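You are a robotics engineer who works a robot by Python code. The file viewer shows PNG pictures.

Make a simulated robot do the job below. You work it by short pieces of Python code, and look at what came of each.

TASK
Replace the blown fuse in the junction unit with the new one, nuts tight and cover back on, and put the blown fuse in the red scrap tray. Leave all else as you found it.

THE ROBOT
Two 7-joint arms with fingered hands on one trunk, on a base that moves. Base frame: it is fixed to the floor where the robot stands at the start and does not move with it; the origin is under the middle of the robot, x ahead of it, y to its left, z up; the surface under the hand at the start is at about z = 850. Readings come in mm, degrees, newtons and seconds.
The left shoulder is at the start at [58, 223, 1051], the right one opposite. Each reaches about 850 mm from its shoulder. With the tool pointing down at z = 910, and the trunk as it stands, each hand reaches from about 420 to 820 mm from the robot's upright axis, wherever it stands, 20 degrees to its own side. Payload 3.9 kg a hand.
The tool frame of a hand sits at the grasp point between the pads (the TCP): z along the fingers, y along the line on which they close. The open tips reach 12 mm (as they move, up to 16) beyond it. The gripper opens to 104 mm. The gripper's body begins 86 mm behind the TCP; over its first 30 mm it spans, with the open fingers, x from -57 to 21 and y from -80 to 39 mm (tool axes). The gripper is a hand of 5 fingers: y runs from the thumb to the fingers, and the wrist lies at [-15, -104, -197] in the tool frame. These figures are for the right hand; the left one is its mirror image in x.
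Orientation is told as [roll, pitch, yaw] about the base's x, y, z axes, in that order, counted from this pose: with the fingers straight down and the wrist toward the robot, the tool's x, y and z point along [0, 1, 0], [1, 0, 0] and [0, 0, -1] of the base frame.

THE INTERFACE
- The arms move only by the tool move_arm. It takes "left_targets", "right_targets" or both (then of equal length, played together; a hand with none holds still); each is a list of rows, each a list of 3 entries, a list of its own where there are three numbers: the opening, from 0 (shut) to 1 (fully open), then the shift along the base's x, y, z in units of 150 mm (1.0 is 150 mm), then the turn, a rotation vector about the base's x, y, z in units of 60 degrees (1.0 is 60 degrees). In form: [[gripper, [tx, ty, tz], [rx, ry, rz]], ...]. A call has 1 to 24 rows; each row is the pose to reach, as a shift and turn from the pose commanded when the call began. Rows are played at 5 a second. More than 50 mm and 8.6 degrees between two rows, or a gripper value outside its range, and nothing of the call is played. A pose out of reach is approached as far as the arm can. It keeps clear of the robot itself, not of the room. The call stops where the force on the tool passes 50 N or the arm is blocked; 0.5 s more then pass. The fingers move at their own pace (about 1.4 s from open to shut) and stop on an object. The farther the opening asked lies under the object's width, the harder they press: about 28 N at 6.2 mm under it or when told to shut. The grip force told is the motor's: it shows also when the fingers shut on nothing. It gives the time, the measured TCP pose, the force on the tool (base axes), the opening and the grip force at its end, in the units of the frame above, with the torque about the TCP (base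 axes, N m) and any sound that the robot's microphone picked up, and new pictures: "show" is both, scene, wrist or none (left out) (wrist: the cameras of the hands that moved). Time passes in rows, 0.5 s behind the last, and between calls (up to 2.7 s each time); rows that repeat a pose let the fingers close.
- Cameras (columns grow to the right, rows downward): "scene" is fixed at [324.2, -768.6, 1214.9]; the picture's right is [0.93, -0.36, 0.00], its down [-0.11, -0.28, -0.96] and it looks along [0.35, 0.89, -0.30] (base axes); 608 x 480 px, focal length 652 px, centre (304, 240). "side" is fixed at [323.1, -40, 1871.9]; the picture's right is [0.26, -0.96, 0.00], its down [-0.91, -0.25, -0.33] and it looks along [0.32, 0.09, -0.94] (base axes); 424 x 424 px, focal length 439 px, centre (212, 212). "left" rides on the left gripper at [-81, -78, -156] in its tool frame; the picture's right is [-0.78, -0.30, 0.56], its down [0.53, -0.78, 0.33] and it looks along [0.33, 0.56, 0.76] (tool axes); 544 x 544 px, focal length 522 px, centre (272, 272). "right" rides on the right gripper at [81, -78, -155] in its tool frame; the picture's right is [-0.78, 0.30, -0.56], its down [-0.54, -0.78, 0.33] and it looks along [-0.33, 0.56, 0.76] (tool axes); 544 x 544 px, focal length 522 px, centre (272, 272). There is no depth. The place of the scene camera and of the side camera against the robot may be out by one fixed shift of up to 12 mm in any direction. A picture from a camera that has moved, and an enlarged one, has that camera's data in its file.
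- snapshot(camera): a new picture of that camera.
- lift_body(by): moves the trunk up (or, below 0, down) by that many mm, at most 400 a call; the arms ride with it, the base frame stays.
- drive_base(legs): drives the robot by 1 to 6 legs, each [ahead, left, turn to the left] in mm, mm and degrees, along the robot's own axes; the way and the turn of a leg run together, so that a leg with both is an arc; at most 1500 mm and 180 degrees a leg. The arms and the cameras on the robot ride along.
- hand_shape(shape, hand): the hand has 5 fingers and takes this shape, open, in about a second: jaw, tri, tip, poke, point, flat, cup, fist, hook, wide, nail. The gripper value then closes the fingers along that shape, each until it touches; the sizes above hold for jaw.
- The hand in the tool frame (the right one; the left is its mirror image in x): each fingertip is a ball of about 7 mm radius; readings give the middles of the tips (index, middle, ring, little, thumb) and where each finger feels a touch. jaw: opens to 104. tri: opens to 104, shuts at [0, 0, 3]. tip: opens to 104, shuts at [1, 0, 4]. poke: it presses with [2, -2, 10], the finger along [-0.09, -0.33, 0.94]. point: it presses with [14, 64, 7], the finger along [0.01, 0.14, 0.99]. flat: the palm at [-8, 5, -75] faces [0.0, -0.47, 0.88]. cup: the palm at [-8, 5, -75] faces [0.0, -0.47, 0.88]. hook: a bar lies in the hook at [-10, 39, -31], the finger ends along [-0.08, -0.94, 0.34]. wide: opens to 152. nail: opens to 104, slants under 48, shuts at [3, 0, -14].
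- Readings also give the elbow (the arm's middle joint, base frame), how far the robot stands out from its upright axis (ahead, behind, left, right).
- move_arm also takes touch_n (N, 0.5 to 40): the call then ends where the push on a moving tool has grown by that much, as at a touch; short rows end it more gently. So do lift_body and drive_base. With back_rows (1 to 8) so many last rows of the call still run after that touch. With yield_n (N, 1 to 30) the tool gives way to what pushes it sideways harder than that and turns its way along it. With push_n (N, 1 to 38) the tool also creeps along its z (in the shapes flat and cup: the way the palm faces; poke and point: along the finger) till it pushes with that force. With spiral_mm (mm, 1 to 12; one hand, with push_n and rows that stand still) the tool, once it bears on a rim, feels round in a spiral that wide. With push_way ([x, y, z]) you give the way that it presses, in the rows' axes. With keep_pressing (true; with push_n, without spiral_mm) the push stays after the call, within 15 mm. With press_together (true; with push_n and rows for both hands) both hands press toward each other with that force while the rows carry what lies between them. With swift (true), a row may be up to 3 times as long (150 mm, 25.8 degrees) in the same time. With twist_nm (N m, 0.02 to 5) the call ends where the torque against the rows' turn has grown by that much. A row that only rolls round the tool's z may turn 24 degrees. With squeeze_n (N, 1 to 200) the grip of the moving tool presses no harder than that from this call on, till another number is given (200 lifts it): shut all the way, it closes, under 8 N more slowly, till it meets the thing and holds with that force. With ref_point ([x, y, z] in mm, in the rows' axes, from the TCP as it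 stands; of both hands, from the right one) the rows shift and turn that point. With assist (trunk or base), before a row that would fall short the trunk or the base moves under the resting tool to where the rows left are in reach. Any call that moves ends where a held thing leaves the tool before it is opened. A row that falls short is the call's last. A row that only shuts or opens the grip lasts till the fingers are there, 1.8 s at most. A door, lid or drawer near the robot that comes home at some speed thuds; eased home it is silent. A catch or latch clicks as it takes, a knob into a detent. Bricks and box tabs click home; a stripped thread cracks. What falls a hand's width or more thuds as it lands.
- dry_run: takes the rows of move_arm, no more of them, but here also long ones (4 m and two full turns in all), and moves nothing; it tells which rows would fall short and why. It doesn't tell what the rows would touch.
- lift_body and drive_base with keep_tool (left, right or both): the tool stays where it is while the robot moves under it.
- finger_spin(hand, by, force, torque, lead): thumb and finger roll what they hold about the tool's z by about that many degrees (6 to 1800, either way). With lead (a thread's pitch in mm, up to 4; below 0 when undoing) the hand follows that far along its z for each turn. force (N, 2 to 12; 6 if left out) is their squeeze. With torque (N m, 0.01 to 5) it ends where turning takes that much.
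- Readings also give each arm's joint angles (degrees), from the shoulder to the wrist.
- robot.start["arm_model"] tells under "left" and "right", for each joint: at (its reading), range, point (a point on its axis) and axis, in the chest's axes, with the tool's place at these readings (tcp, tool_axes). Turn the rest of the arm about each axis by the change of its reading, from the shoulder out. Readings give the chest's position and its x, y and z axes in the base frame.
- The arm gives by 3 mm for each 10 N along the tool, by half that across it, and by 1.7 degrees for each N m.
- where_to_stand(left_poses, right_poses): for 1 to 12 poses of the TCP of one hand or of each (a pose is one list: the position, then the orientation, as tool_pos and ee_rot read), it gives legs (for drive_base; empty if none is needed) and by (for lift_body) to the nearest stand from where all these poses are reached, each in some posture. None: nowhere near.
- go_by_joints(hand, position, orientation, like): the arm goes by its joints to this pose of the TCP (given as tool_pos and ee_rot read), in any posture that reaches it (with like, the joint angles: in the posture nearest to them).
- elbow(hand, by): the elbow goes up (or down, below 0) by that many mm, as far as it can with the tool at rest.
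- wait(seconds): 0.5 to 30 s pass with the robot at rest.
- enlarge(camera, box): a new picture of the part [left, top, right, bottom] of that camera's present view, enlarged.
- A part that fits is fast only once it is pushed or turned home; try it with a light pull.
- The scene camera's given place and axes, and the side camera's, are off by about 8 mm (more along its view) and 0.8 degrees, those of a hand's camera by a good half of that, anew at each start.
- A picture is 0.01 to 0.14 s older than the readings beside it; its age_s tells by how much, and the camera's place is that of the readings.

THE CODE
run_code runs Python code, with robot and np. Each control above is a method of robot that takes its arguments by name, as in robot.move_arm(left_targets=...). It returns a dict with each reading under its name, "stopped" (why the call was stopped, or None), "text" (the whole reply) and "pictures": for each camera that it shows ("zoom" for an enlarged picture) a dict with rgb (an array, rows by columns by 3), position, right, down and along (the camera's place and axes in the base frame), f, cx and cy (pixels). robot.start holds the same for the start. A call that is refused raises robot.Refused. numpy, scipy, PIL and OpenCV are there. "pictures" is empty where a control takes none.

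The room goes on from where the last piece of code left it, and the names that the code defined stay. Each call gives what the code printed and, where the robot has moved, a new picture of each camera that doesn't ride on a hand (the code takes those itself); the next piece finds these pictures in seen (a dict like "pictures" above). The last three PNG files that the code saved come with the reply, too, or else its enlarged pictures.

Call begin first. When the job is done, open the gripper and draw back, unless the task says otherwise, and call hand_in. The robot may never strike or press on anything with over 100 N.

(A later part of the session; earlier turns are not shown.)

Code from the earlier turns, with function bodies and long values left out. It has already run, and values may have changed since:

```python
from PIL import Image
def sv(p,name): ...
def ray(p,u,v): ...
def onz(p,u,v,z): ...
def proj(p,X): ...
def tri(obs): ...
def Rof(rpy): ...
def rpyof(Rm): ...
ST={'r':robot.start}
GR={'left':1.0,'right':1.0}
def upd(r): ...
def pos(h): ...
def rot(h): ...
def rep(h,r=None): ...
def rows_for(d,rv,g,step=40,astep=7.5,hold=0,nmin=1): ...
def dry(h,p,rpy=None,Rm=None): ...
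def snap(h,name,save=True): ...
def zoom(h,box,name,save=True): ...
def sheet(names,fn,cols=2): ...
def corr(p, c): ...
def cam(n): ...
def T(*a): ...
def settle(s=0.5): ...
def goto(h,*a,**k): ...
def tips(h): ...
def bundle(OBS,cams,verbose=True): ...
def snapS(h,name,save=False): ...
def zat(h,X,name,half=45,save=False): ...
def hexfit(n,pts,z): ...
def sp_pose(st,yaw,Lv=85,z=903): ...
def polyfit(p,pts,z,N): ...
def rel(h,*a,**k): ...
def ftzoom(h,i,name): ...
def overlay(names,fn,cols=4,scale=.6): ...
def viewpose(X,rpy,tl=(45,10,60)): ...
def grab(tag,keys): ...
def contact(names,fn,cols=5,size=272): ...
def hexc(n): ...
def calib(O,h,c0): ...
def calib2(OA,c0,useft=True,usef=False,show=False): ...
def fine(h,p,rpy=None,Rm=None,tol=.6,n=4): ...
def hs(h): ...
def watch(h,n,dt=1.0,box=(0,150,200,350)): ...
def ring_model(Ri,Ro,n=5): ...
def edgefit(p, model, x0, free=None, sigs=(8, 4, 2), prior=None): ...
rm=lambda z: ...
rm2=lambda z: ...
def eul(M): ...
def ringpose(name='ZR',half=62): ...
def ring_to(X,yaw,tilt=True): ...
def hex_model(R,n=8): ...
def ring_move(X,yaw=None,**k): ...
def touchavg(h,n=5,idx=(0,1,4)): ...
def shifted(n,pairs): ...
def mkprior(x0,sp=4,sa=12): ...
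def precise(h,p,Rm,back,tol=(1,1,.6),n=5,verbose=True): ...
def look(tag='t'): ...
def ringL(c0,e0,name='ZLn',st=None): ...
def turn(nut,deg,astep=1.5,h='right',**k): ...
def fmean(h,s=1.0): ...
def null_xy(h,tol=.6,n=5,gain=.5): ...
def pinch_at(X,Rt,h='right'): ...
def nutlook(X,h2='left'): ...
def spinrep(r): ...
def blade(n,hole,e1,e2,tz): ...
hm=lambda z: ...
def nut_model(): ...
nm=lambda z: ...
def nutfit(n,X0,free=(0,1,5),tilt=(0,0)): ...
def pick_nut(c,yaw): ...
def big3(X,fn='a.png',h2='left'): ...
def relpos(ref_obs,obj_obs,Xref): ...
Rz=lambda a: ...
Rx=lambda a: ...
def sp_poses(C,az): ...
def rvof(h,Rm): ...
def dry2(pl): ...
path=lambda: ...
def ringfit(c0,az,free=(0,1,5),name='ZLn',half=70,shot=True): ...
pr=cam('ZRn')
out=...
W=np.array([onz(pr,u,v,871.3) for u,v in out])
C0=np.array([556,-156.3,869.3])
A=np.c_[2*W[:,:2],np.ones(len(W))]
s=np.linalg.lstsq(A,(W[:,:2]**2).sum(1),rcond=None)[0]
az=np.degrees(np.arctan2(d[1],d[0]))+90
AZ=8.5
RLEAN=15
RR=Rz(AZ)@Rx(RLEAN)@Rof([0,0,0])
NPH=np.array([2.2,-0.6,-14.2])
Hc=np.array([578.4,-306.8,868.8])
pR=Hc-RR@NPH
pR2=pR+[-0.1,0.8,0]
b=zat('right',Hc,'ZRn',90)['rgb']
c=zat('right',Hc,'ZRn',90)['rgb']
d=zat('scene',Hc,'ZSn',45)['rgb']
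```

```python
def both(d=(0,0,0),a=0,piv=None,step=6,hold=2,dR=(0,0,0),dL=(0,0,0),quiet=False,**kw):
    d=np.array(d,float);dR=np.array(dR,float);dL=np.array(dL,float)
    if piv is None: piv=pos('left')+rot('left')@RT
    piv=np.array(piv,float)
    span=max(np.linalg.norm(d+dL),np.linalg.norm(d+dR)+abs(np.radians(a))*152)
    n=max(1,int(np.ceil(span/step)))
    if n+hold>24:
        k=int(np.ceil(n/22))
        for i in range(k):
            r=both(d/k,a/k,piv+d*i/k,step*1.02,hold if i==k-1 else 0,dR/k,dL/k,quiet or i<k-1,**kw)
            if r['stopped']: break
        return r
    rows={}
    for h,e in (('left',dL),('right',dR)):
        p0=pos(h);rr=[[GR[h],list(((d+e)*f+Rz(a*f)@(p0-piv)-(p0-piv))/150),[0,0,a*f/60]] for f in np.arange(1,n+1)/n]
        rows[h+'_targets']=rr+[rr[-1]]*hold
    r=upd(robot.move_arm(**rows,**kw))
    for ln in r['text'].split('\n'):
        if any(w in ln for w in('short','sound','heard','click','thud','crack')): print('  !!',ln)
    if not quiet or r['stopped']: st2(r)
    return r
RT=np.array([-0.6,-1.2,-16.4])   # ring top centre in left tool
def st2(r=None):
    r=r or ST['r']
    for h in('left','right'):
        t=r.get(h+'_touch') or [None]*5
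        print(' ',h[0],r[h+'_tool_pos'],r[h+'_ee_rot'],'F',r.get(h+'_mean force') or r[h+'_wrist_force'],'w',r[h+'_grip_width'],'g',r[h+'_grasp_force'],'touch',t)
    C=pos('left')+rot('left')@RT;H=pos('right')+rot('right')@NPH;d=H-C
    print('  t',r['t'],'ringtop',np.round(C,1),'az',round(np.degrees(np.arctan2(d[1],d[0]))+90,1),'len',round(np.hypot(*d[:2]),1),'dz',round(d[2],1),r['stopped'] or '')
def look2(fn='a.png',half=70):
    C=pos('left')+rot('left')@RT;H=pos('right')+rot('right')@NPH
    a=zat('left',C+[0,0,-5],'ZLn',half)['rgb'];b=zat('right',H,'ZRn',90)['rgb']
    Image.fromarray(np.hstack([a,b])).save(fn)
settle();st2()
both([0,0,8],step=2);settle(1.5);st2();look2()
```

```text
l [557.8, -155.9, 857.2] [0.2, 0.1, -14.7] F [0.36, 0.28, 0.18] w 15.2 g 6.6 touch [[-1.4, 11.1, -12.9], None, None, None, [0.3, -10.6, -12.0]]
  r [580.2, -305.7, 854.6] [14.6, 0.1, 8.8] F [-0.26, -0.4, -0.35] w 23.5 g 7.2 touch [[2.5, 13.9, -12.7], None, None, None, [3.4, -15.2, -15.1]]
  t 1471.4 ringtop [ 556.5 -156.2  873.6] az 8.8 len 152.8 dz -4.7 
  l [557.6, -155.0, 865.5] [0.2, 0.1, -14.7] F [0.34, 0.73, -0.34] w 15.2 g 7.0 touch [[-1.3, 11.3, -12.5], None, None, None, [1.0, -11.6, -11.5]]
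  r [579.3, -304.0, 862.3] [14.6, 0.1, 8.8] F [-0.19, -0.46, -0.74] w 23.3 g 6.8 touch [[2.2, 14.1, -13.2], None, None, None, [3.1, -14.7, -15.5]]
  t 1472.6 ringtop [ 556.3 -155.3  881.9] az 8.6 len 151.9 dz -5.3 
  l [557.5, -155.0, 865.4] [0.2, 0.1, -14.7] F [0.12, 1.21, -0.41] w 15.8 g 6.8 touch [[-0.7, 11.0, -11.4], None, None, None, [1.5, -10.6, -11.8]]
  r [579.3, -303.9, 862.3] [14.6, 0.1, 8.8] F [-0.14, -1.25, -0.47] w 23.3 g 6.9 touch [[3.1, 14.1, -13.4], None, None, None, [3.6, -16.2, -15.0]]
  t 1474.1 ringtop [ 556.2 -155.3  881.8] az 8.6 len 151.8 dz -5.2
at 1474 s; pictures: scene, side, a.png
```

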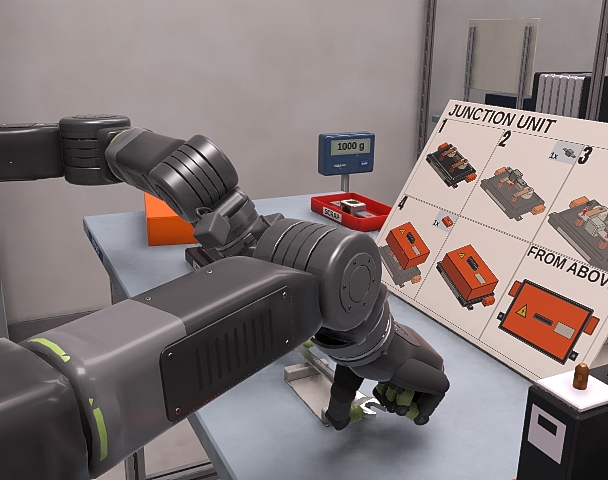

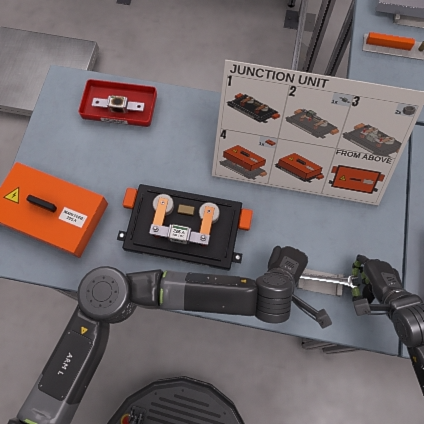

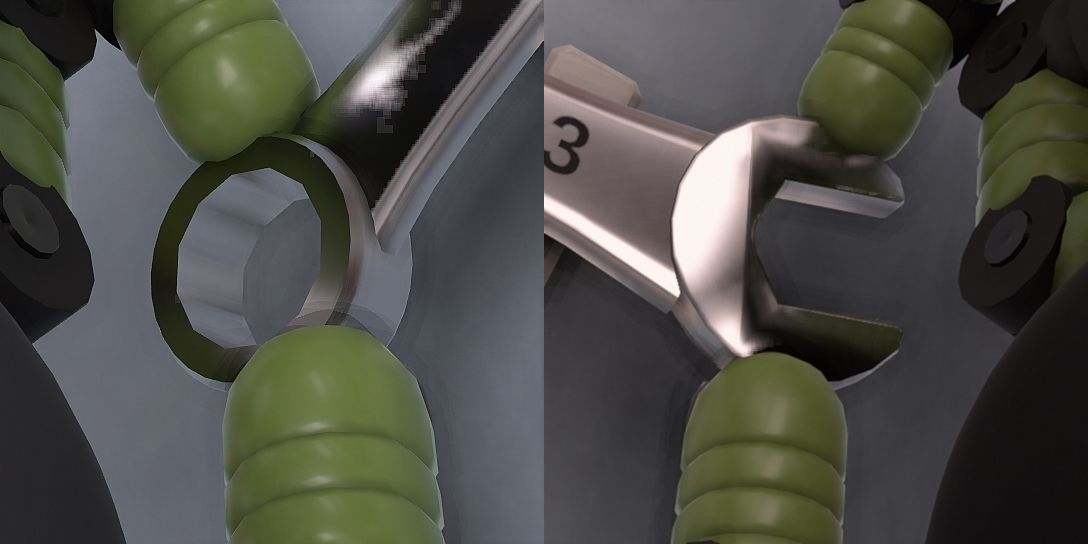

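```python
def axial(r=None):
    r=r or ST['r'];C=pos('left')+rot('left')@RT;H=pos('right')+rot('right')@NPH;u=C-H;u[2]=0;u/=np.linalg.norm(u)
    f=lambda h:np.array(r.get(h+'_mean force') or r[h+'_wrist_force'])
    return (f('left')-f('right'))@u/2,u
def carry(d=(0,0,0),a=0,seg=45,step=7,target=-0.4,**kw):
    d=np.array(d,float);n=max(1,int(np.ceil((np.linalg.norm(d)+abs(np.radians(a))*152)/seg)))
    for i in range(n):
        c,u=axial();e=np.clip((c-target)*0.8,-2,2)
        r=both(d/n,a/n,step=step,hold=3,dR=-u*e,quiet=True,**kw)
        c,u=axial();t=r.get('left_touch') or [None]*5;t2=r.get('right_touch') or [None]*5
        print('   seg',i,'axial',round(c,1),'wL',r['left_grip_width'],r['left_grasp_force'],t[0],t[4],'wR',r['right_grip_width'],r['right_grasp_force'],t2[0],t2[4])
        if r['stopped'] or t[0] is None or t[4] is None or t2[0] is None or t2[4] is None or abs(c)>4: print('STOP');break
    st2();return r
carry([0,0,58],seg=30)
look2()
```

```text
seg 0 axial -0.5 wL 15.9 7.1 [-0.9, 9.9, -11.4] [1.4, -10.9, -12.2] wR 23.0 6.7 [2.1, 14.2, -14.5] [4.3, -15.6, -14.1]
   seg 1 axial -3.0 wL 15.8 7.4 [-2.7, 10.1, -11.5] [0.7, -10.6, -13.0] wR 23.5 7.0 [2.9, 14.4, -13.4] [3.7, -15.6, -14.0]
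  l [557.0, -155.1, 924.0] [0.2, 0.2, -14.7] F [0.75, -2.79, -0.22] w 15.8 g 7.4 touch [[-2.7, 10.1, -11.5], None, None, None, [0.7, -10.6, -13.0]]
  r [580.7, -306.1, 921.3] [14.5, 0.1, 8.8] F [-0.78, 3.12, -0.38] w 23.5 g 7.0 touch [[2.9, 14.4, -13.4], None, None, None, [3.7, -15.6, -14.0]]
  t 1477.5 ringtop [ 555.7 -155.4  940.4] az 9.2 len 154.1 dz -4.8
at 1478 s; pictures: scene, side, a.png
```

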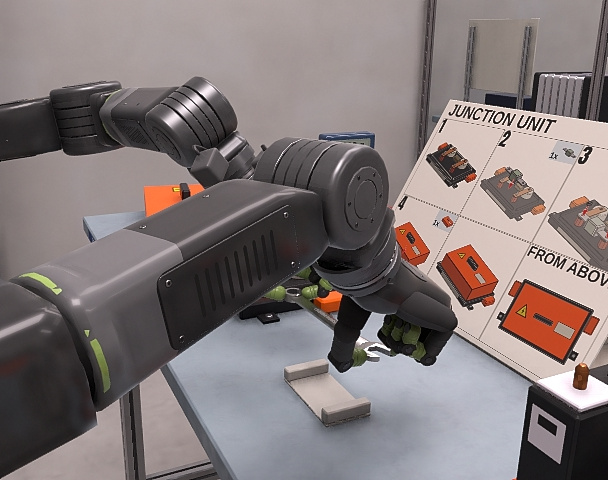

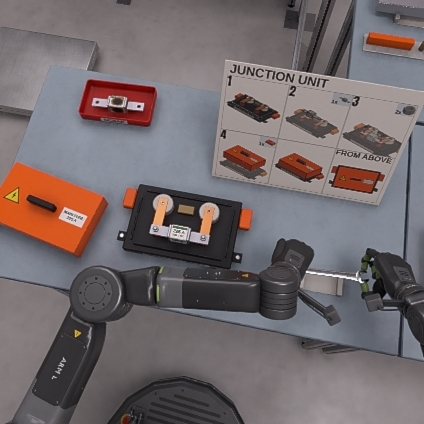

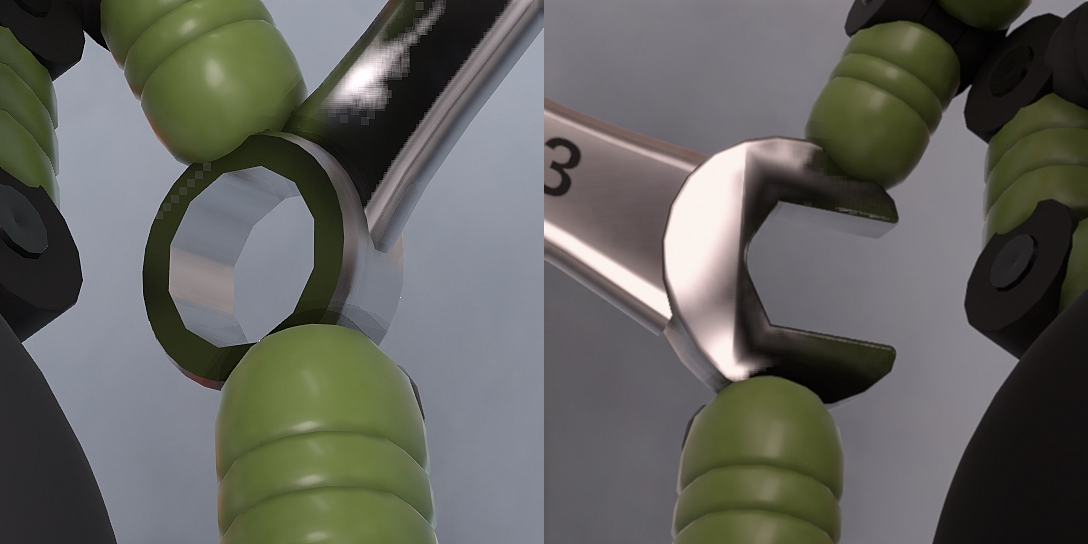

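```python
def carry(d=(0,0,0),a=0,seg=45,step=7,target=-0.2,**kw):
    d=np.array(d,float);n=max(1,int(np.ceil((np.linalg.norm(d)+abs(np.radians(a))*152)/seg)))
    for i in range(n):
        c,u=axial();e=np.clip((c-target)*0.45,-1.6,1.6)
        r=both(d/n,a/n,step=step,hold=3,dR=-u*e,quiet=True,**kw)
        c,u=axial();t=r.get('left_touch') or [None]*5;t2=r.get('right_touch') or [None]*5
        print('   seg',i,'axial',round(c,1),'wL',r['left_grip_width'],r['left_grasp_force'],t[0],t[4],'wR',r['right_grip_width'],r['right_grasp_force'],t2[0],t2[4])
        if r['stopped'] or t[0] is None or t[4] is None or t2[0] is None or t2[4] is None or abs(c)>4.5: print('STOP');break
    st2();return r
ringtop=lambda:pos('left')+rot('left')@RT
carry([0,0,0])
carry(np.array([582,53,940])-ringtop(),a=-3,seg=36,step=6)
look2()
```

```text
seg 0 axial -1.1 wL 15.8 6.9 [-1.4, 9.6, -12.0] [0.3, -10.6, -12.4] wR 23.5 7.1 [3.3, 14.2, -14.5] [3.3, -16.3, -14.1]
  l [557.6, -155.8, 923.5] [0.3, 0.1, -14.7] F [0.75, -0.95, 0.06] w 15.8 g 6.9 touch [[-1.4, 9.6, -12.0], None, None, None, [0.3, -10.6, -12.4]]
  r [581.1, -305.0, 920.3] [14.6, 0.1, 8.8] F [-0.26, 1.16, -0.56] w 23.5 g 7.1 touch [[3.3, 14.2, -14.5], None, None, None, [3.3, -16.3, -14.1]]
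  t 1478.4 ringtop [ 556.3 -156.2  939.9] az 9.2 len 152.3 dz -5.3 
   seg 0 axial -0.3 wL 16.2 3.6 [-1.2, 9.8, -13.1] [0.5, -11.4, -15.2] wR 23.6 7.0 [3.0, 14.3, -14.3] [2.8, -14.6, -14.0]
   seg 1 axial 0.5 wL 16.2 3.0 [-2.3, 10.3, -10.9] [1.5, -10.6, -12.0] wR 23.7 7.0 [2.6, 14.6, -14.0] [3.1, -14.5, -14.5]
   seg 2 axial 0.1 wL 15.6 2.8 [-0.8, 9.9, -10.7] [0.0, -10.9, -12.4] wR 23.7 7.2 [3.1, 13.7, -14.1] [2.9, -14.9, -14.0]
   seg 3 axial -1.4 wL 15.5 3.0 [-1.5, 10.3, -10.8] [0.1, -10.8, -10.3] wR 23.7 6.7 [3.3, 14.6, -15.1] [2.9, -14.4, -14.0]
   seg 4 axial -0.1 wL 15.3 3.0 [-1.1, 9.7, -10.7] [0.3, -11.2, -12.5] wR 23.7 6.6 [2.8, 14.4, -14.5] [3.1, -14.9, -14.0]
   seg 5 axial -0.3 wL 15.2 3.0 [-1.5, 9.4, -11.3] [1.6, -10.9, -13.0] wR 23.7 7.2 [2.8, 14.1, -13.7] [3.1, -15.0, -14.2]
   seg 6 axial -2.0 wL 14.8 4.3 [-0.9, 9.5, -10.6] [-0.6, -10.5, -12.4] wR 23.7 7.5 [3.1, 14.3, -13.8] [2.4, -14.6, -13.8]
  l [582.4, 55.4, 923.3] [-0.1, -0.1, -17.7] F [0.39, -2.05, -0.29] w 14.8 g 4.3 touch [[-0.9, 9.5, -10.6], None, None, None, [-0.6, -10.5, -12.4]]
  r [596.7, -94.9, 921.2] [14.5, 0.0, 5.9] F [-0.46, 1.86, -0.17] w 23.7 g 7.5 touch [[3.1, 14.3, -13.8], None, None, None, [2.4, -14.6, -13.8]]
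  t 1492.5 ringtop [581.1  55.2 939.7] az 5.7 len 152.4 dz -4.2
at 1493 s; pictures: scene, side, a.png
```

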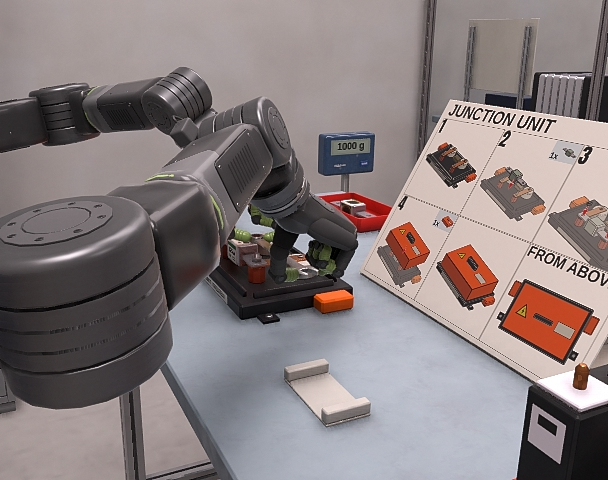

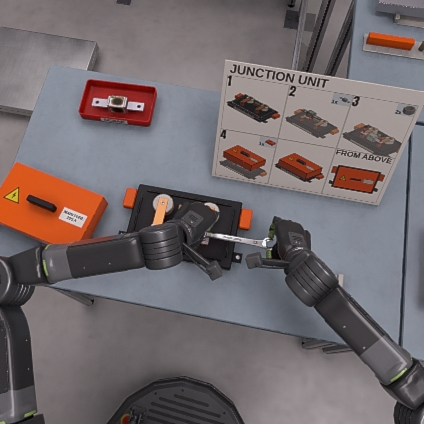

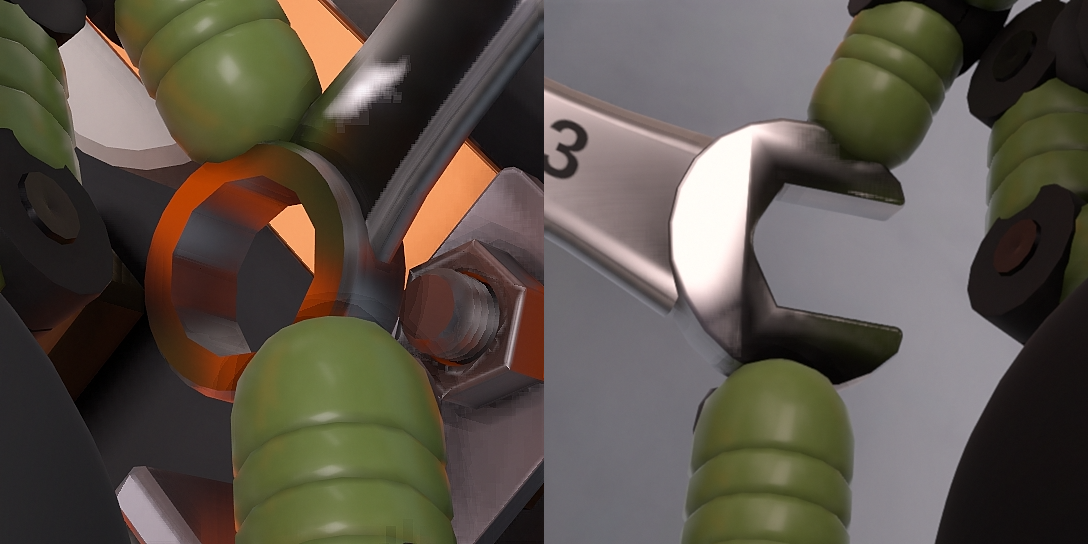

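```python
C=ringtop()
zat('left',[582,53,922],'ZLn',70)
xn,imn=nutfit('ZLn',[582,53,908.3])
xr,imr=ringfit(C,6,shot=False)
xr2,imr2=ringfit(C,6,free=(0,1,2,3,4,5),shot=False)
d=zat('scene',[582,53,920],'ZSn',30)['rgb']
Image.fromarray(np.hstack([imn,imr2,np.pad(d,((0,64),(0,0),(0,0)))])).save('a.png')
```

```text
ZLn nut [580.3, 53.2, 908.3, 0.0, 0.0] corner 5.5 score 4.1
  ring [580.5  55.2 939.7   0.    0.    6.7] score 3.6 in tool [ -0.8  -1.7 -16.4]
  ring [580.6  55.2 939.6   0.5   0.9   6.4] score 3.7 in tool [ -0.8  -1.7 -16.3]
at 1493 s; pictures: a.png
```

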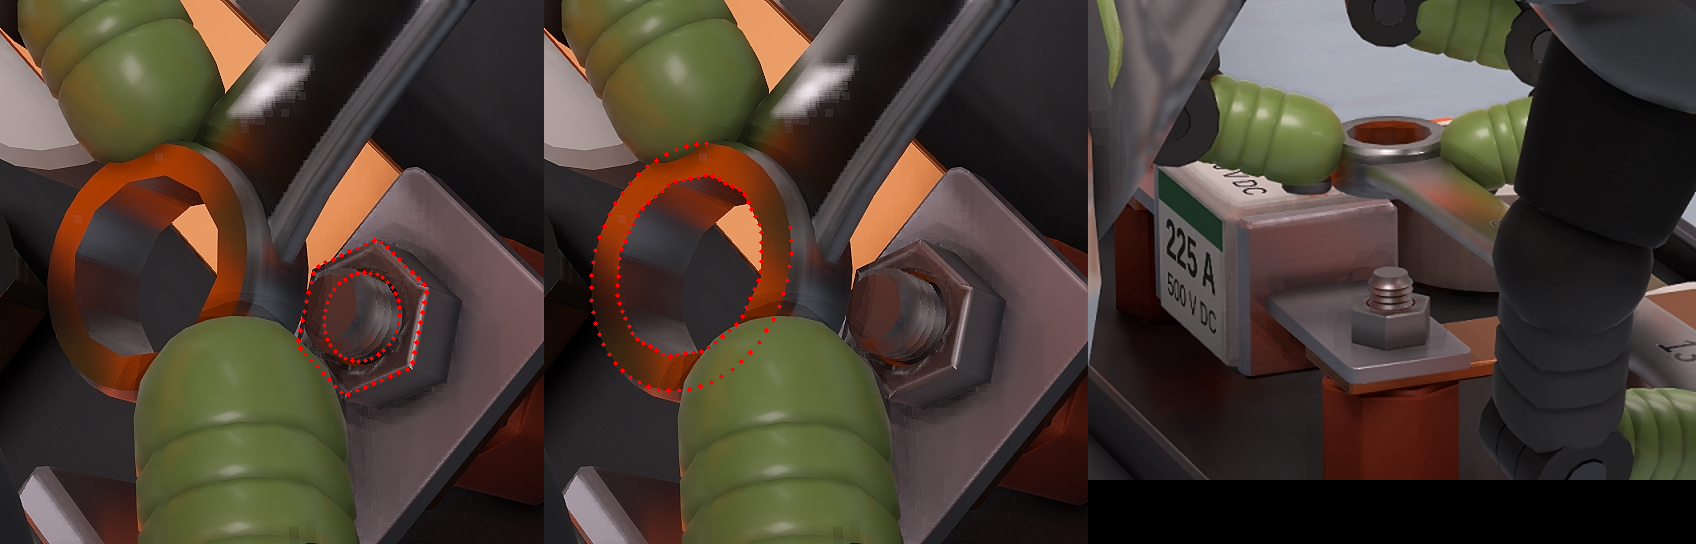

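```python
RT=np.array([-0.8,-1.7,-16.4])
carry([-0.2,-2,-19.5],a=-0.8,step=3,touch_n=4)
zat('left',[581,53,913],'ZLn',55)
xr,imr=ringfit(ringtop(),6,shot=False)
d=zat('scene',[582,53,912],'ZSn',22)['rgb']
Image.fromarray(np.hstack([imr,np.pad(d,((0,64),(0,0),(0,0)))])).save('a.png')
```

```text
seg 0 axial 0.4 wL 14.4 6.8 [-1.6, 10.2, -9.1] [0.3, -10.3, -9.9] wR 23.2 7.3 [2.1, 14.4, -12.9] [3.2, -15.0, -14.0]
  l [582.7, 51.2, 903.5] [-0.1, 0.1, -18.6] F [0.06, 0.45, -0.38] w 14.4 g 6.8 touch [[-1.6, 10.2, -9.1], None, None, None, [0.3, -10.3, -9.9]]
  r [596.0, -96.7, 901.2] [14.6, 0.1, 4.9] F [-0.27, -0.39, -0.68] w 23.2 g 7.3 touch [[2.1, 14.4, -12.9], None, None, None, [3.2, -15.0, -14.0]]
  t 1496.1 ringtop [580.9  51.  919.9] az 5.6 len 149.9 dz -4.4 
  ring [582.7  52.6 919.9   0.    0.    4.3] score 2.9 in tool [  1.3  -0.5 -16.4]
at 1496 s; pictures: scene, side, a.png
```

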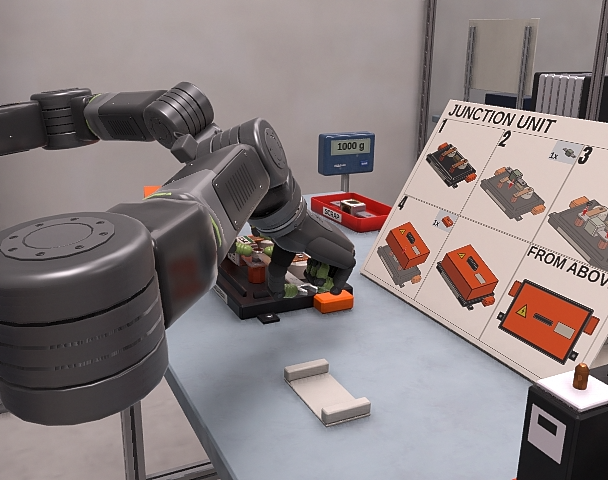

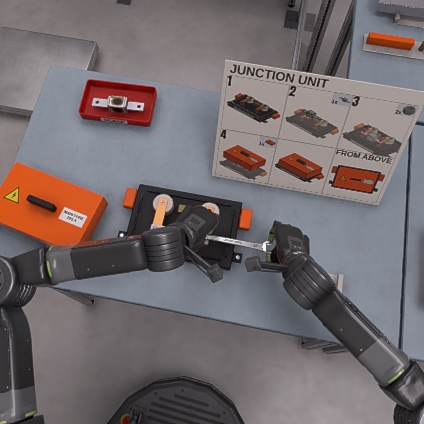

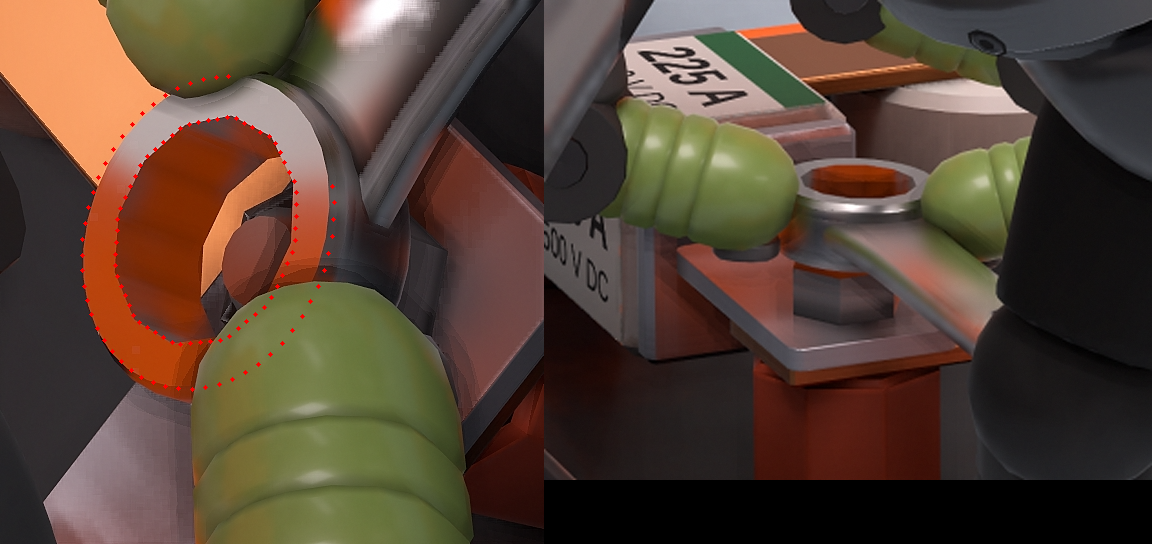

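```python
print('stud tip (left cam)',onz(cam('ZLn'),258,262,914.2))
Xr=T(('ZLn',206,231),('ZSn',316,181))
print('nut by scene',onz(cam('ZSn'),299,307,901.8), 'ring top by scene',onz(cam('ZSn'),316,181,919.9))
xr2,imr2=ringfit(Xr,5,free=(0,1,2,3,4,5),shot=False)
print(proj(cam('ZSn'),np.array([[580.3,53.2,901.8],[580.3,53.2,919.9],[582.7,52.6,919.9]])))
```

```text
stud tip (left cam) [581.8  53.1 914.2]
[582.7  52.5 920. ] [[-1.8, -1.7], [-0.9, 1.2]]
nut by scene [581.5  56.9 901.8] ring top by scene [582.9  53.  919.9]
  ring [582.8  52.5 920.    0.8   3.4   5.7] score 3.7 in tool [  1.3  -0.3 -16.5]
[[298.8 317.4]
 [295.8 183.3]
 [315.2 182.5]]
at 1496 s; pictures: none, as the robot has not moved
```

```python
RT=np.array([1.3,-0.4,-16.5])
both([-1.4,0.6,-1.5],step=.7,hold=2,touch_n=3)
zat('left',[581,53,913],'ZLn',55)
xr,imr=ringfit(ringtop(),5.5,shot=False)
d=zat('scene',[582,53,912],'ZSn',22)['rgb']
Image.fromarray(np.hstack([imr,np.pad(d,((0,64),(0,0),(0,0)))])).save('a.png')
```

```text
l [581.9, 51.5, 903.4] [-0.1, 0.1, -18.6] F [-0.07, 0.06, -0.14] w 13.7 g 6.7 touch [[-0.6, 9.8, -8.4], None, None, None, [0.2, -10.4, -12.9]]
  r [594.7, -96.5, 899.3] [14.6, 0.2, 4.9] F [-0.34, -0.08, -0.55] w 23.7 g 7.5 touch [[2.3, 14.4, -13.4], None, None, None, [4.1, -14.7, -15.3]]
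  t 1497.5 ringtop [582.   52.9 919.9] az 4.7 len 151.4 dz -6.3 
  ring [579.1  53.7 919.9   0.    0.    5.7] score 2.6 in tool [  1.1  -3.4 -16.5]
at 1497 s; pictures: scene, side, a.png
```

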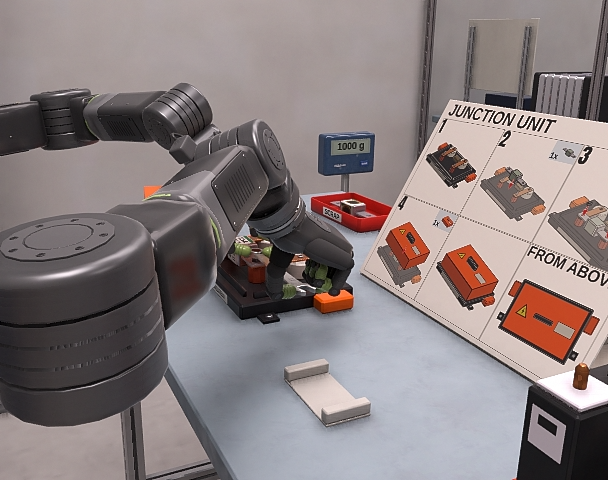

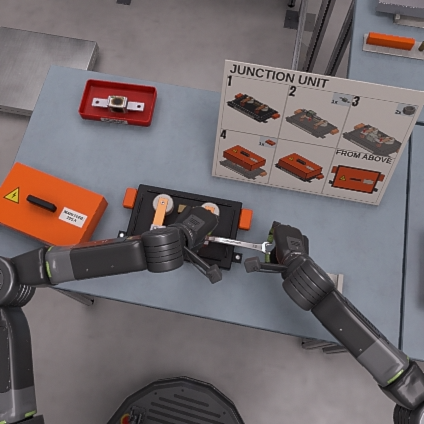

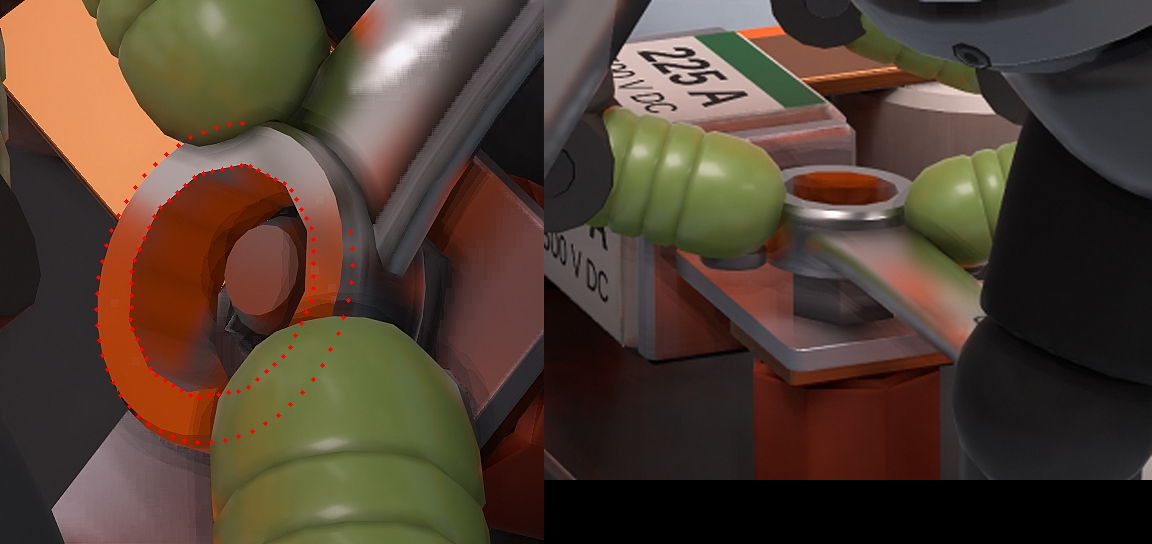

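```python
S=np.array([580.3,53.2,914.2])
uv=proj(cam('ZSn'),S);print(uv)
d=relpos([('ZLn',265,270),('ZSn',*uv)],[('ZLn',223,281),('ZSn',300,188)],S)
```

```text
[296.7 225.7]
rel [0.2 1.4 4.1] [[-9.6, -9.9], [-5.4, 4.7]]
at 1497 s; pictures: none, as the robot has not moved
```

```python
both([0.2,-0.8,0],step=.5,hold=1,quiet=True)
r=both([0,0,-7],step=.5,hold=2,dR=[0,0,1.0],touch_n=2.0)
settle();st2()
zat('left',[581,53,911],'ZLn',55)
xr,imr=ringfit(ringtop(),5.5,shot=False)
d=zat('scene',[582,53,912],'ZSn',22)['rgb']
Image.fromarray(np.hstack([imr,np.pad(d,((0,64),(0,0),(0,0)))])).save('a.png')
```

```text
l [582.5, 50.5, 901.1] [0.0, 0.1, -18.6] F [0.7, 0.1, 0.9] w 14.5 g 7.0 touch [[-1.2, 8.7, -9.5], None, None, None, [0.2, -9.8, -13.2]]
  r [595.0, -96.9, 899.4] [14.6, 0.2, 4.9] F [-0.6, 0.4, -0.1] w 23.7 g 6.8 touch [[2.7, 14.0, -14.3], None, None, None, [2.8, -14.6, -14.3]]
  t 1499.9 ringtop [582.6  51.9 917.6] az 4.6 len 150.7 dz -3.9 stopped in row 4 (left hand): the force on the tool changed by as much as was asked; the commanded pose now lies on the row's line, as far along as the tool got
  l [582.6, 50.5, 901.1] [-0.1, 0.1, -18.6] F [0.21, -0.49, -0.33] w 14.5 g 7.1 touch [[-1.0, 10.0, -8.7], None, None, None, [-0.2, -9.8, -12.3]]
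  r [595.0, -96.9, 899.7] [14.6, 0.2, 4.9] F [-0.36, 0.26, -0.49] w 23.7 g 7.0 touch [[2.5, 14.4, -14.1], None, None, None, [2.7, -14.7, -14.1]]
  t 1500.4 ringtop [582.7  51.9 917.6] az 4.5 len 150.7 dz -3.6 
  ring [581.2  52.9 917.6   0.    0.    4.6] score 3.0 in tool [  1.9  -2.1 -16.5]
at 1500 s; pictures: scene, side, a.png
```

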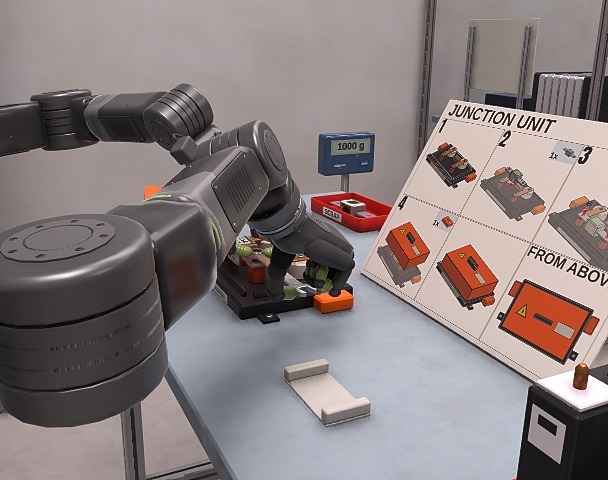

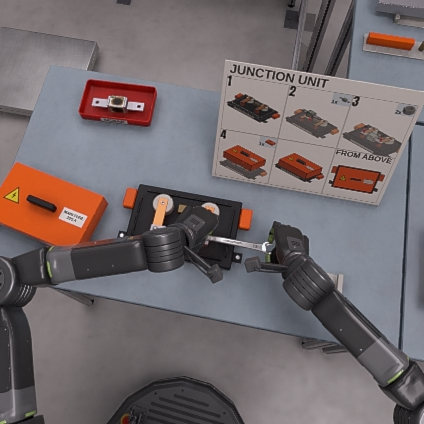

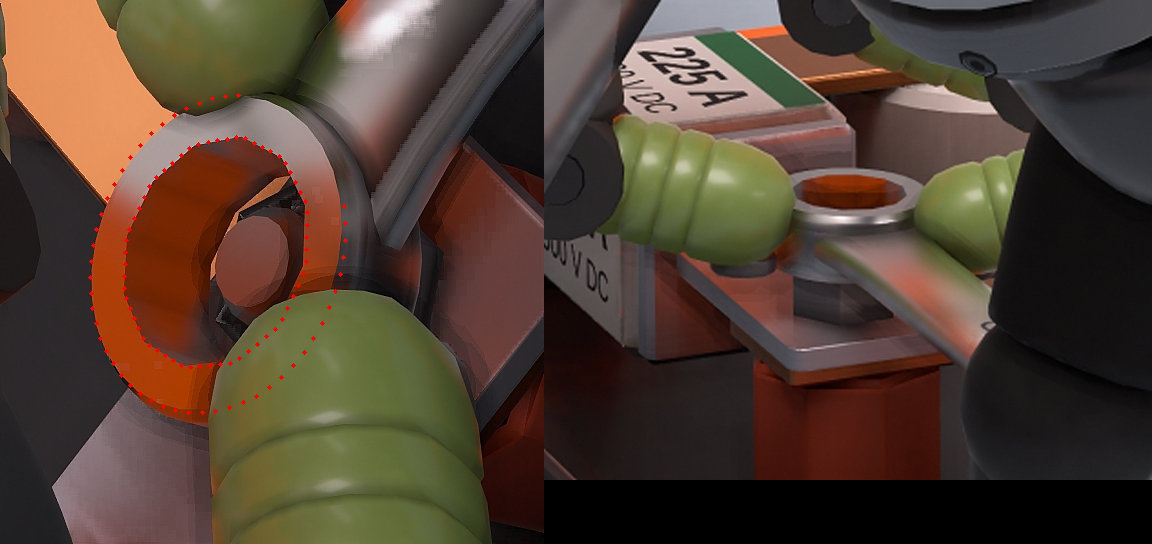

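```python
RT=np.array([1.9,-1.4,-15.3])
both([-1.1,0,0],a=0.5,step=.4,hold=2)
d0=zat('scene',[582,53,912],'ZSn',22)['rgb']
r=both([0,0,-6],step=.5,hold=2,touch_n=2.2)
settle();st2()
a=zat('left',[581,53,911],'ZLn',55)['rgb']
d=zat('scene',[582,53,912],'ZSn',22)['rgb']
pd=lambda d:np.pad(d,((0,64),(0,0),(0,0)))
Image.fromarray(np.hstack([a,pd(d0),pd(d)])).save('a.png')
```

```text
l [580.8, 51.4, 902.7] [0.0, 0.2, -18.0] F [0.53, 0.38, 0.07] w 14.4 g 6.6 touch [[-1.2, 9.7, -9.6], None, None, None, [0.0, -10.4, -11.9]]
  r [595.4, -96.2, 900.1] [14.5, 0.3, 5.5] F [-0.74, 0.04, -0.87] w 23.7 g 7.4 touch [[3.0, 14.3, -13.5], None, None, None, [2.9, -15.3, -14.0]]
  t 1502.3 ringtop [580.1  53.6 918. ] az 5.6 len 152.0 dz -3.6 
  l [580.8, 51.5, 902.3] [0.0, 0.1, -17.9] F [0.4, -0.5, 0.9] w 14.5 g 6.8 touch [[-0.1, 10.4, -8.6], None, None, None, [-0.4, -10.5, -11.8]]
  r [593.7, -96.2, 897.8] [14.5, 0.3, 5.5] F [-1.1, 0.8, -1.2] w 23.7 g 6.6 touch [[2.8, 14.4, -14.4], None, None, None, [2.6, -15.4, -14.2]]
  t 1503.7 ringtop [580.1  53.7 917.6] az 5.0 len 152.0 dz -5.5 stopped in row 5 (left hand): the force on the tool changed by as much as was asked; the commanded pose now lies on the row's line, as far along as the tool got
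  l [580.7, 51.5, 902.3] [0.0, 0.1, -17.9] F [0.46, -0.64, 0.67] w 14.5 g 7.0 touch [[0.1, 10.0, -9.0], None, None, None, [-0.4, -9.5, -11.8]]
  r [595.3, -95.1, 897.7] [14.5, 0.2, 5.5] F [-0.4, 0.66, -0.98] w 23.7 g 6.8 touch [[3.5, 14.4, -14.2], None, None, None, [2.2, -15.7, -14.4]]
  t 1504.2 ringtop [580.   53.7 917.6] az 5.7 len 151.0 dz -5.6
at 1504 s; pictures: scene, side, a.png
```

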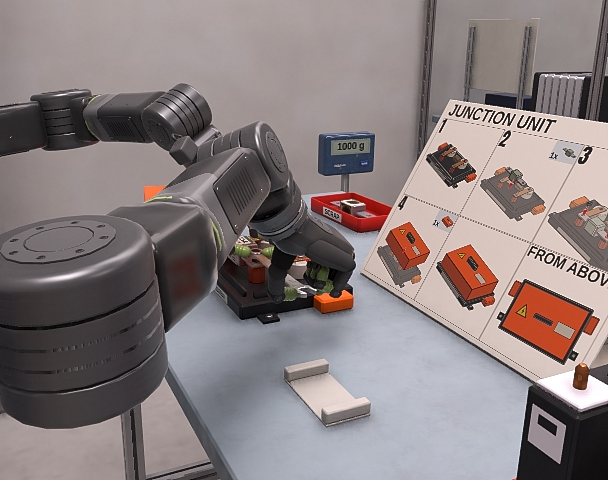

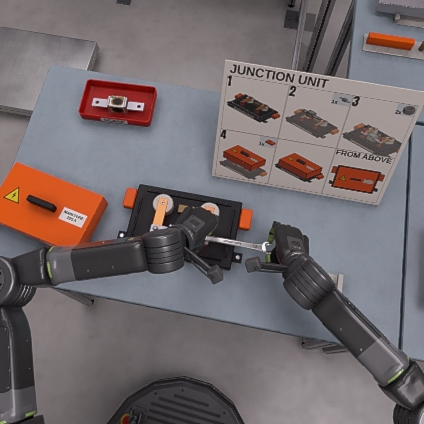

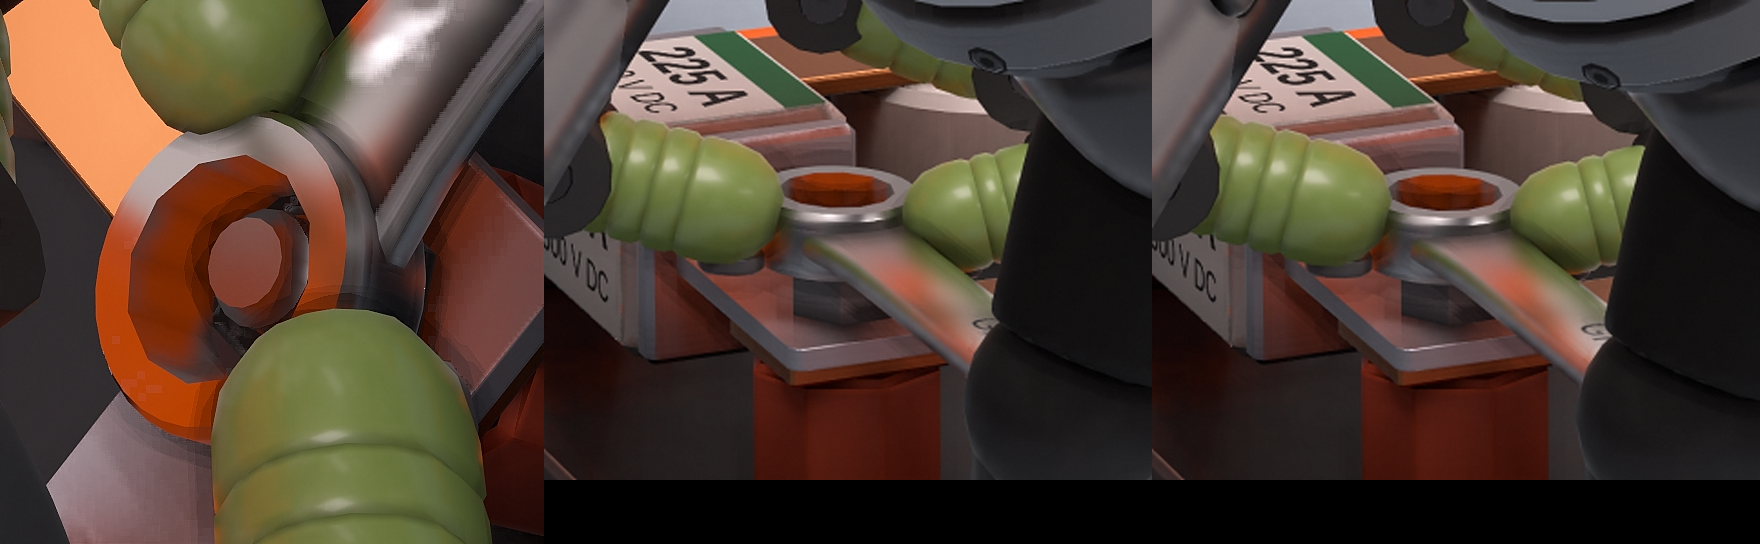

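```python
both([0.3,-0.8,-0.3],step=.3,hold=3)
d0=zat('scene',[582,53,912],'ZSn',22)['rgb']
r=both([0,0,-4],dR=[0,0,2],step=.4,hold=2,touch_n=2.2)
settle();st2()
a=zat('left',[581,53,911],'ZLn',55)['rgb']
d=zat('scene',[582,53,912],'ZSn',22)['rgb']
Image.fromarray(np.hstack([a,pd(d0),pd(d)])).save('a.png')
```

```text
l [581.3, 50.9, 902.3] [0.0, 0.1, -17.9] F [0.32, -0.32, 0.7] w 14.5 g 7.4 touch [[0.4, 9.2, -9.4], None, None, None, [-0.1, -10.0, -12.1]]
  r [595.4, -95.2, 897.6] [14.5, 0.2, 5.5] F [-0.5, 0.13, -0.2] w 23.7 g 7.1 touch [[3.5, 13.4, -15.0], None, None, None, [3.5, -15.2, -13.9]]
  t 1505.7 ringtop [580.6  53.1 917.6] az 5.5 len 150.5 dz -5.7 
  l [581.7, 50.6, 901.9] [0.0, 0.2, -17.9] F [-0.5, -0.6, 1.3] w 14.5 g 7.0 touch [[0.0, 10.6, -8.3], None, None, None, [-0.1, -9.9, -12.6]]
  r [594.8, -97.1, 897.6] [14.5, 0.3, 5.5] F [-0.4, 0.1, -0.5] w 23.7 g 6.9 touch [[3.3, 14.8, -13.6], None, None, None, [3.5, -14.5, -14.0]]
  t 1507.1 ringtop [581.   52.8 917.2] az 5.1 len 152.0 dz -5.3 stopped in row 4 (left hand): the force on the tool changed by as much as was asked; the commanded pose now lies on the row's line, as far along as the tool got
  l [581.5, 50.7, 902.0] [0.0, 0.1, -17.9] F [0.94, -1.02, 0.8] w 14.6 g 7.0 touch [[0.1, 10.5, -9.2], None, None, None, [-0.3, -9.7, -11.7]]
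  r [595.0, -97.1, 897.7] [14.5, 0.3, 5.5] F [-0.34, 1.32, -0.33] w 23.7 g 7.0 touch [[2.6, 14.1, -13.4], None, None, None, [3.3, -15.8, -13.3]]
  t 1507.6 ringtop [580.8  52.9 917.3] az 5.2 len 152.1 dz -5.3
at 1508 s; pictures: scene, side, a.png
```

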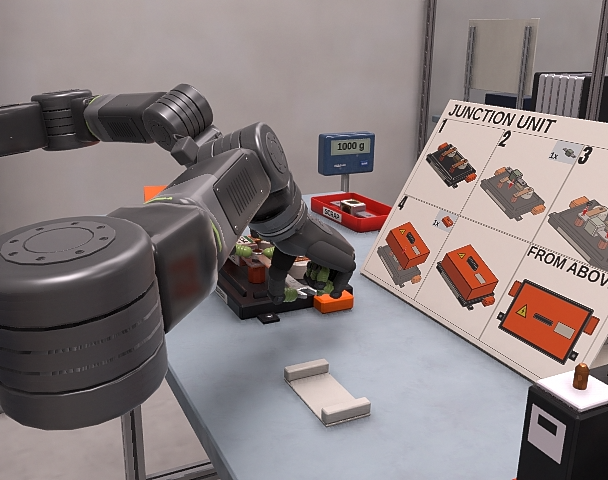

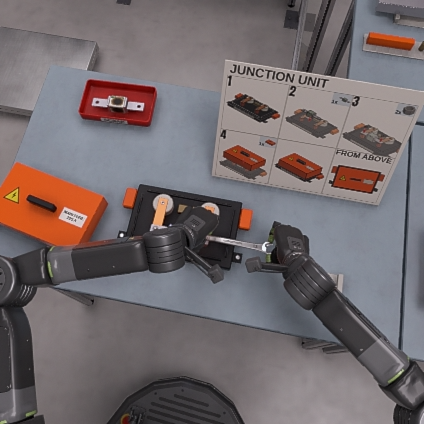

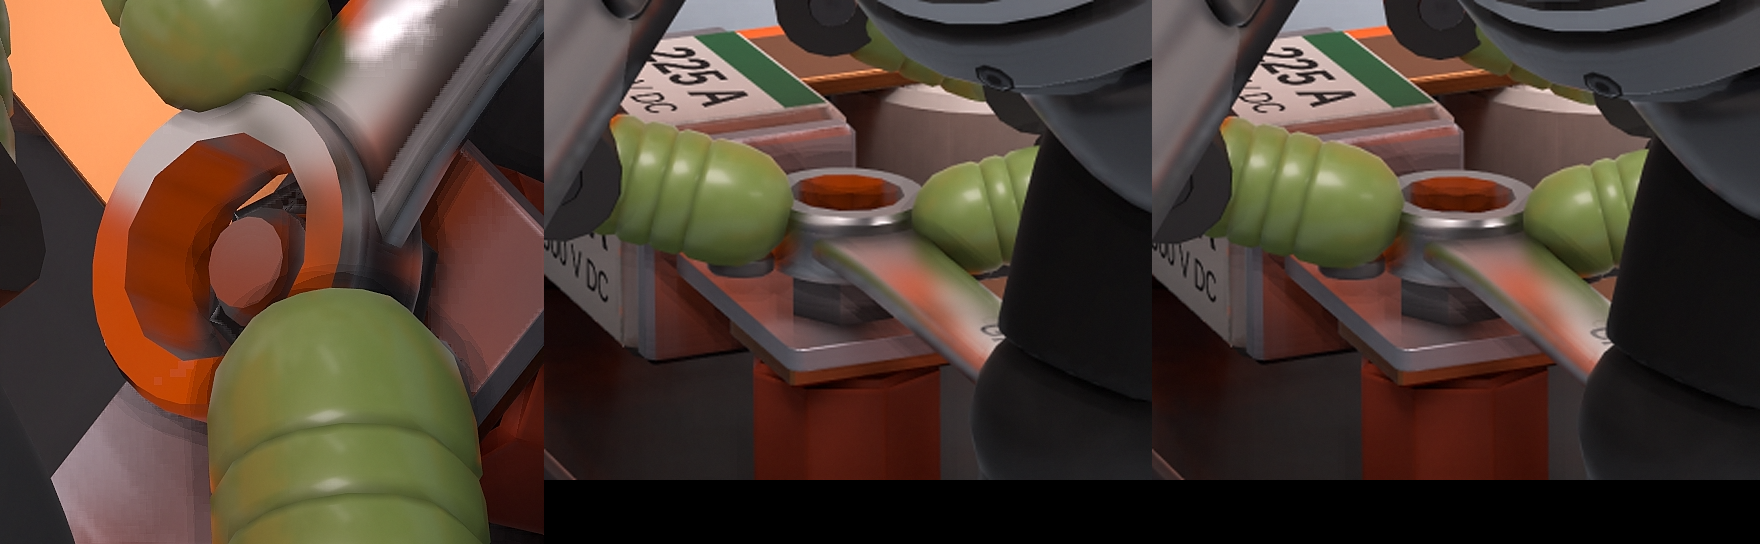

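```python
def sc(): return pd(zat('scene',[582,53,912],'ZSn',22)['rgb'])
def lc(): return zat('left',[581,53,911],'ZLn',55)['rgb']
both([-0.9,-0.6,0],dR=[0,1.0,-13],step=1.2,hold=3)
a=np.vstack([lc(),sc()])
both([0,0,-1.0],step=.3,hold=3,touch_n=2)
b=np.vstack([lc(),sc()])
both([0,1.6,0],step=.3,hold=3,touch_n=2)
c=np.vstack([lc(),sc()])
Image.fromarray(np.hstack([a,b,c])).save('a.png') if False else None
def grid(ims):
    Image.fromarray(np.hstack(ims)).save('a.png')
```

```text
l [581.5, 50.9, 902.2] [0.0, 0.2, -17.9] F [0.48, -0.18, -0.22] w 14.5 g 7.4 touch [[-0.6, 9.4, -9.7], None, None, None, [-0.1, -9.3, -13.0]]
  r [594.3, -97.4, 884.8] [14.5, 0.2, 5.5] F [-0.64, 0.13, -0.02] w 23.8 g 7.0 touch [[3.7, 14.1, -14.1], None, None, None, [3.0, -14.7, -15.5]]
  t 1510.6 ringtop [580.8  53.1 917.5] az 4.9 len 152.6 dz -18.4 
Traceback (most recent call last):
  File "code167", line 4, in <module>
    a=np.vstack([lc(),sc()])
ValueError: all the input array dimensions except for the concatenation axis must match exactly, but along dimension 1, the array at index 0 has size 544 and the array at index 1 has size 608
at 1511 s; pictures: scene, side, 1950_zoom.png, 1952_zoom.png
```

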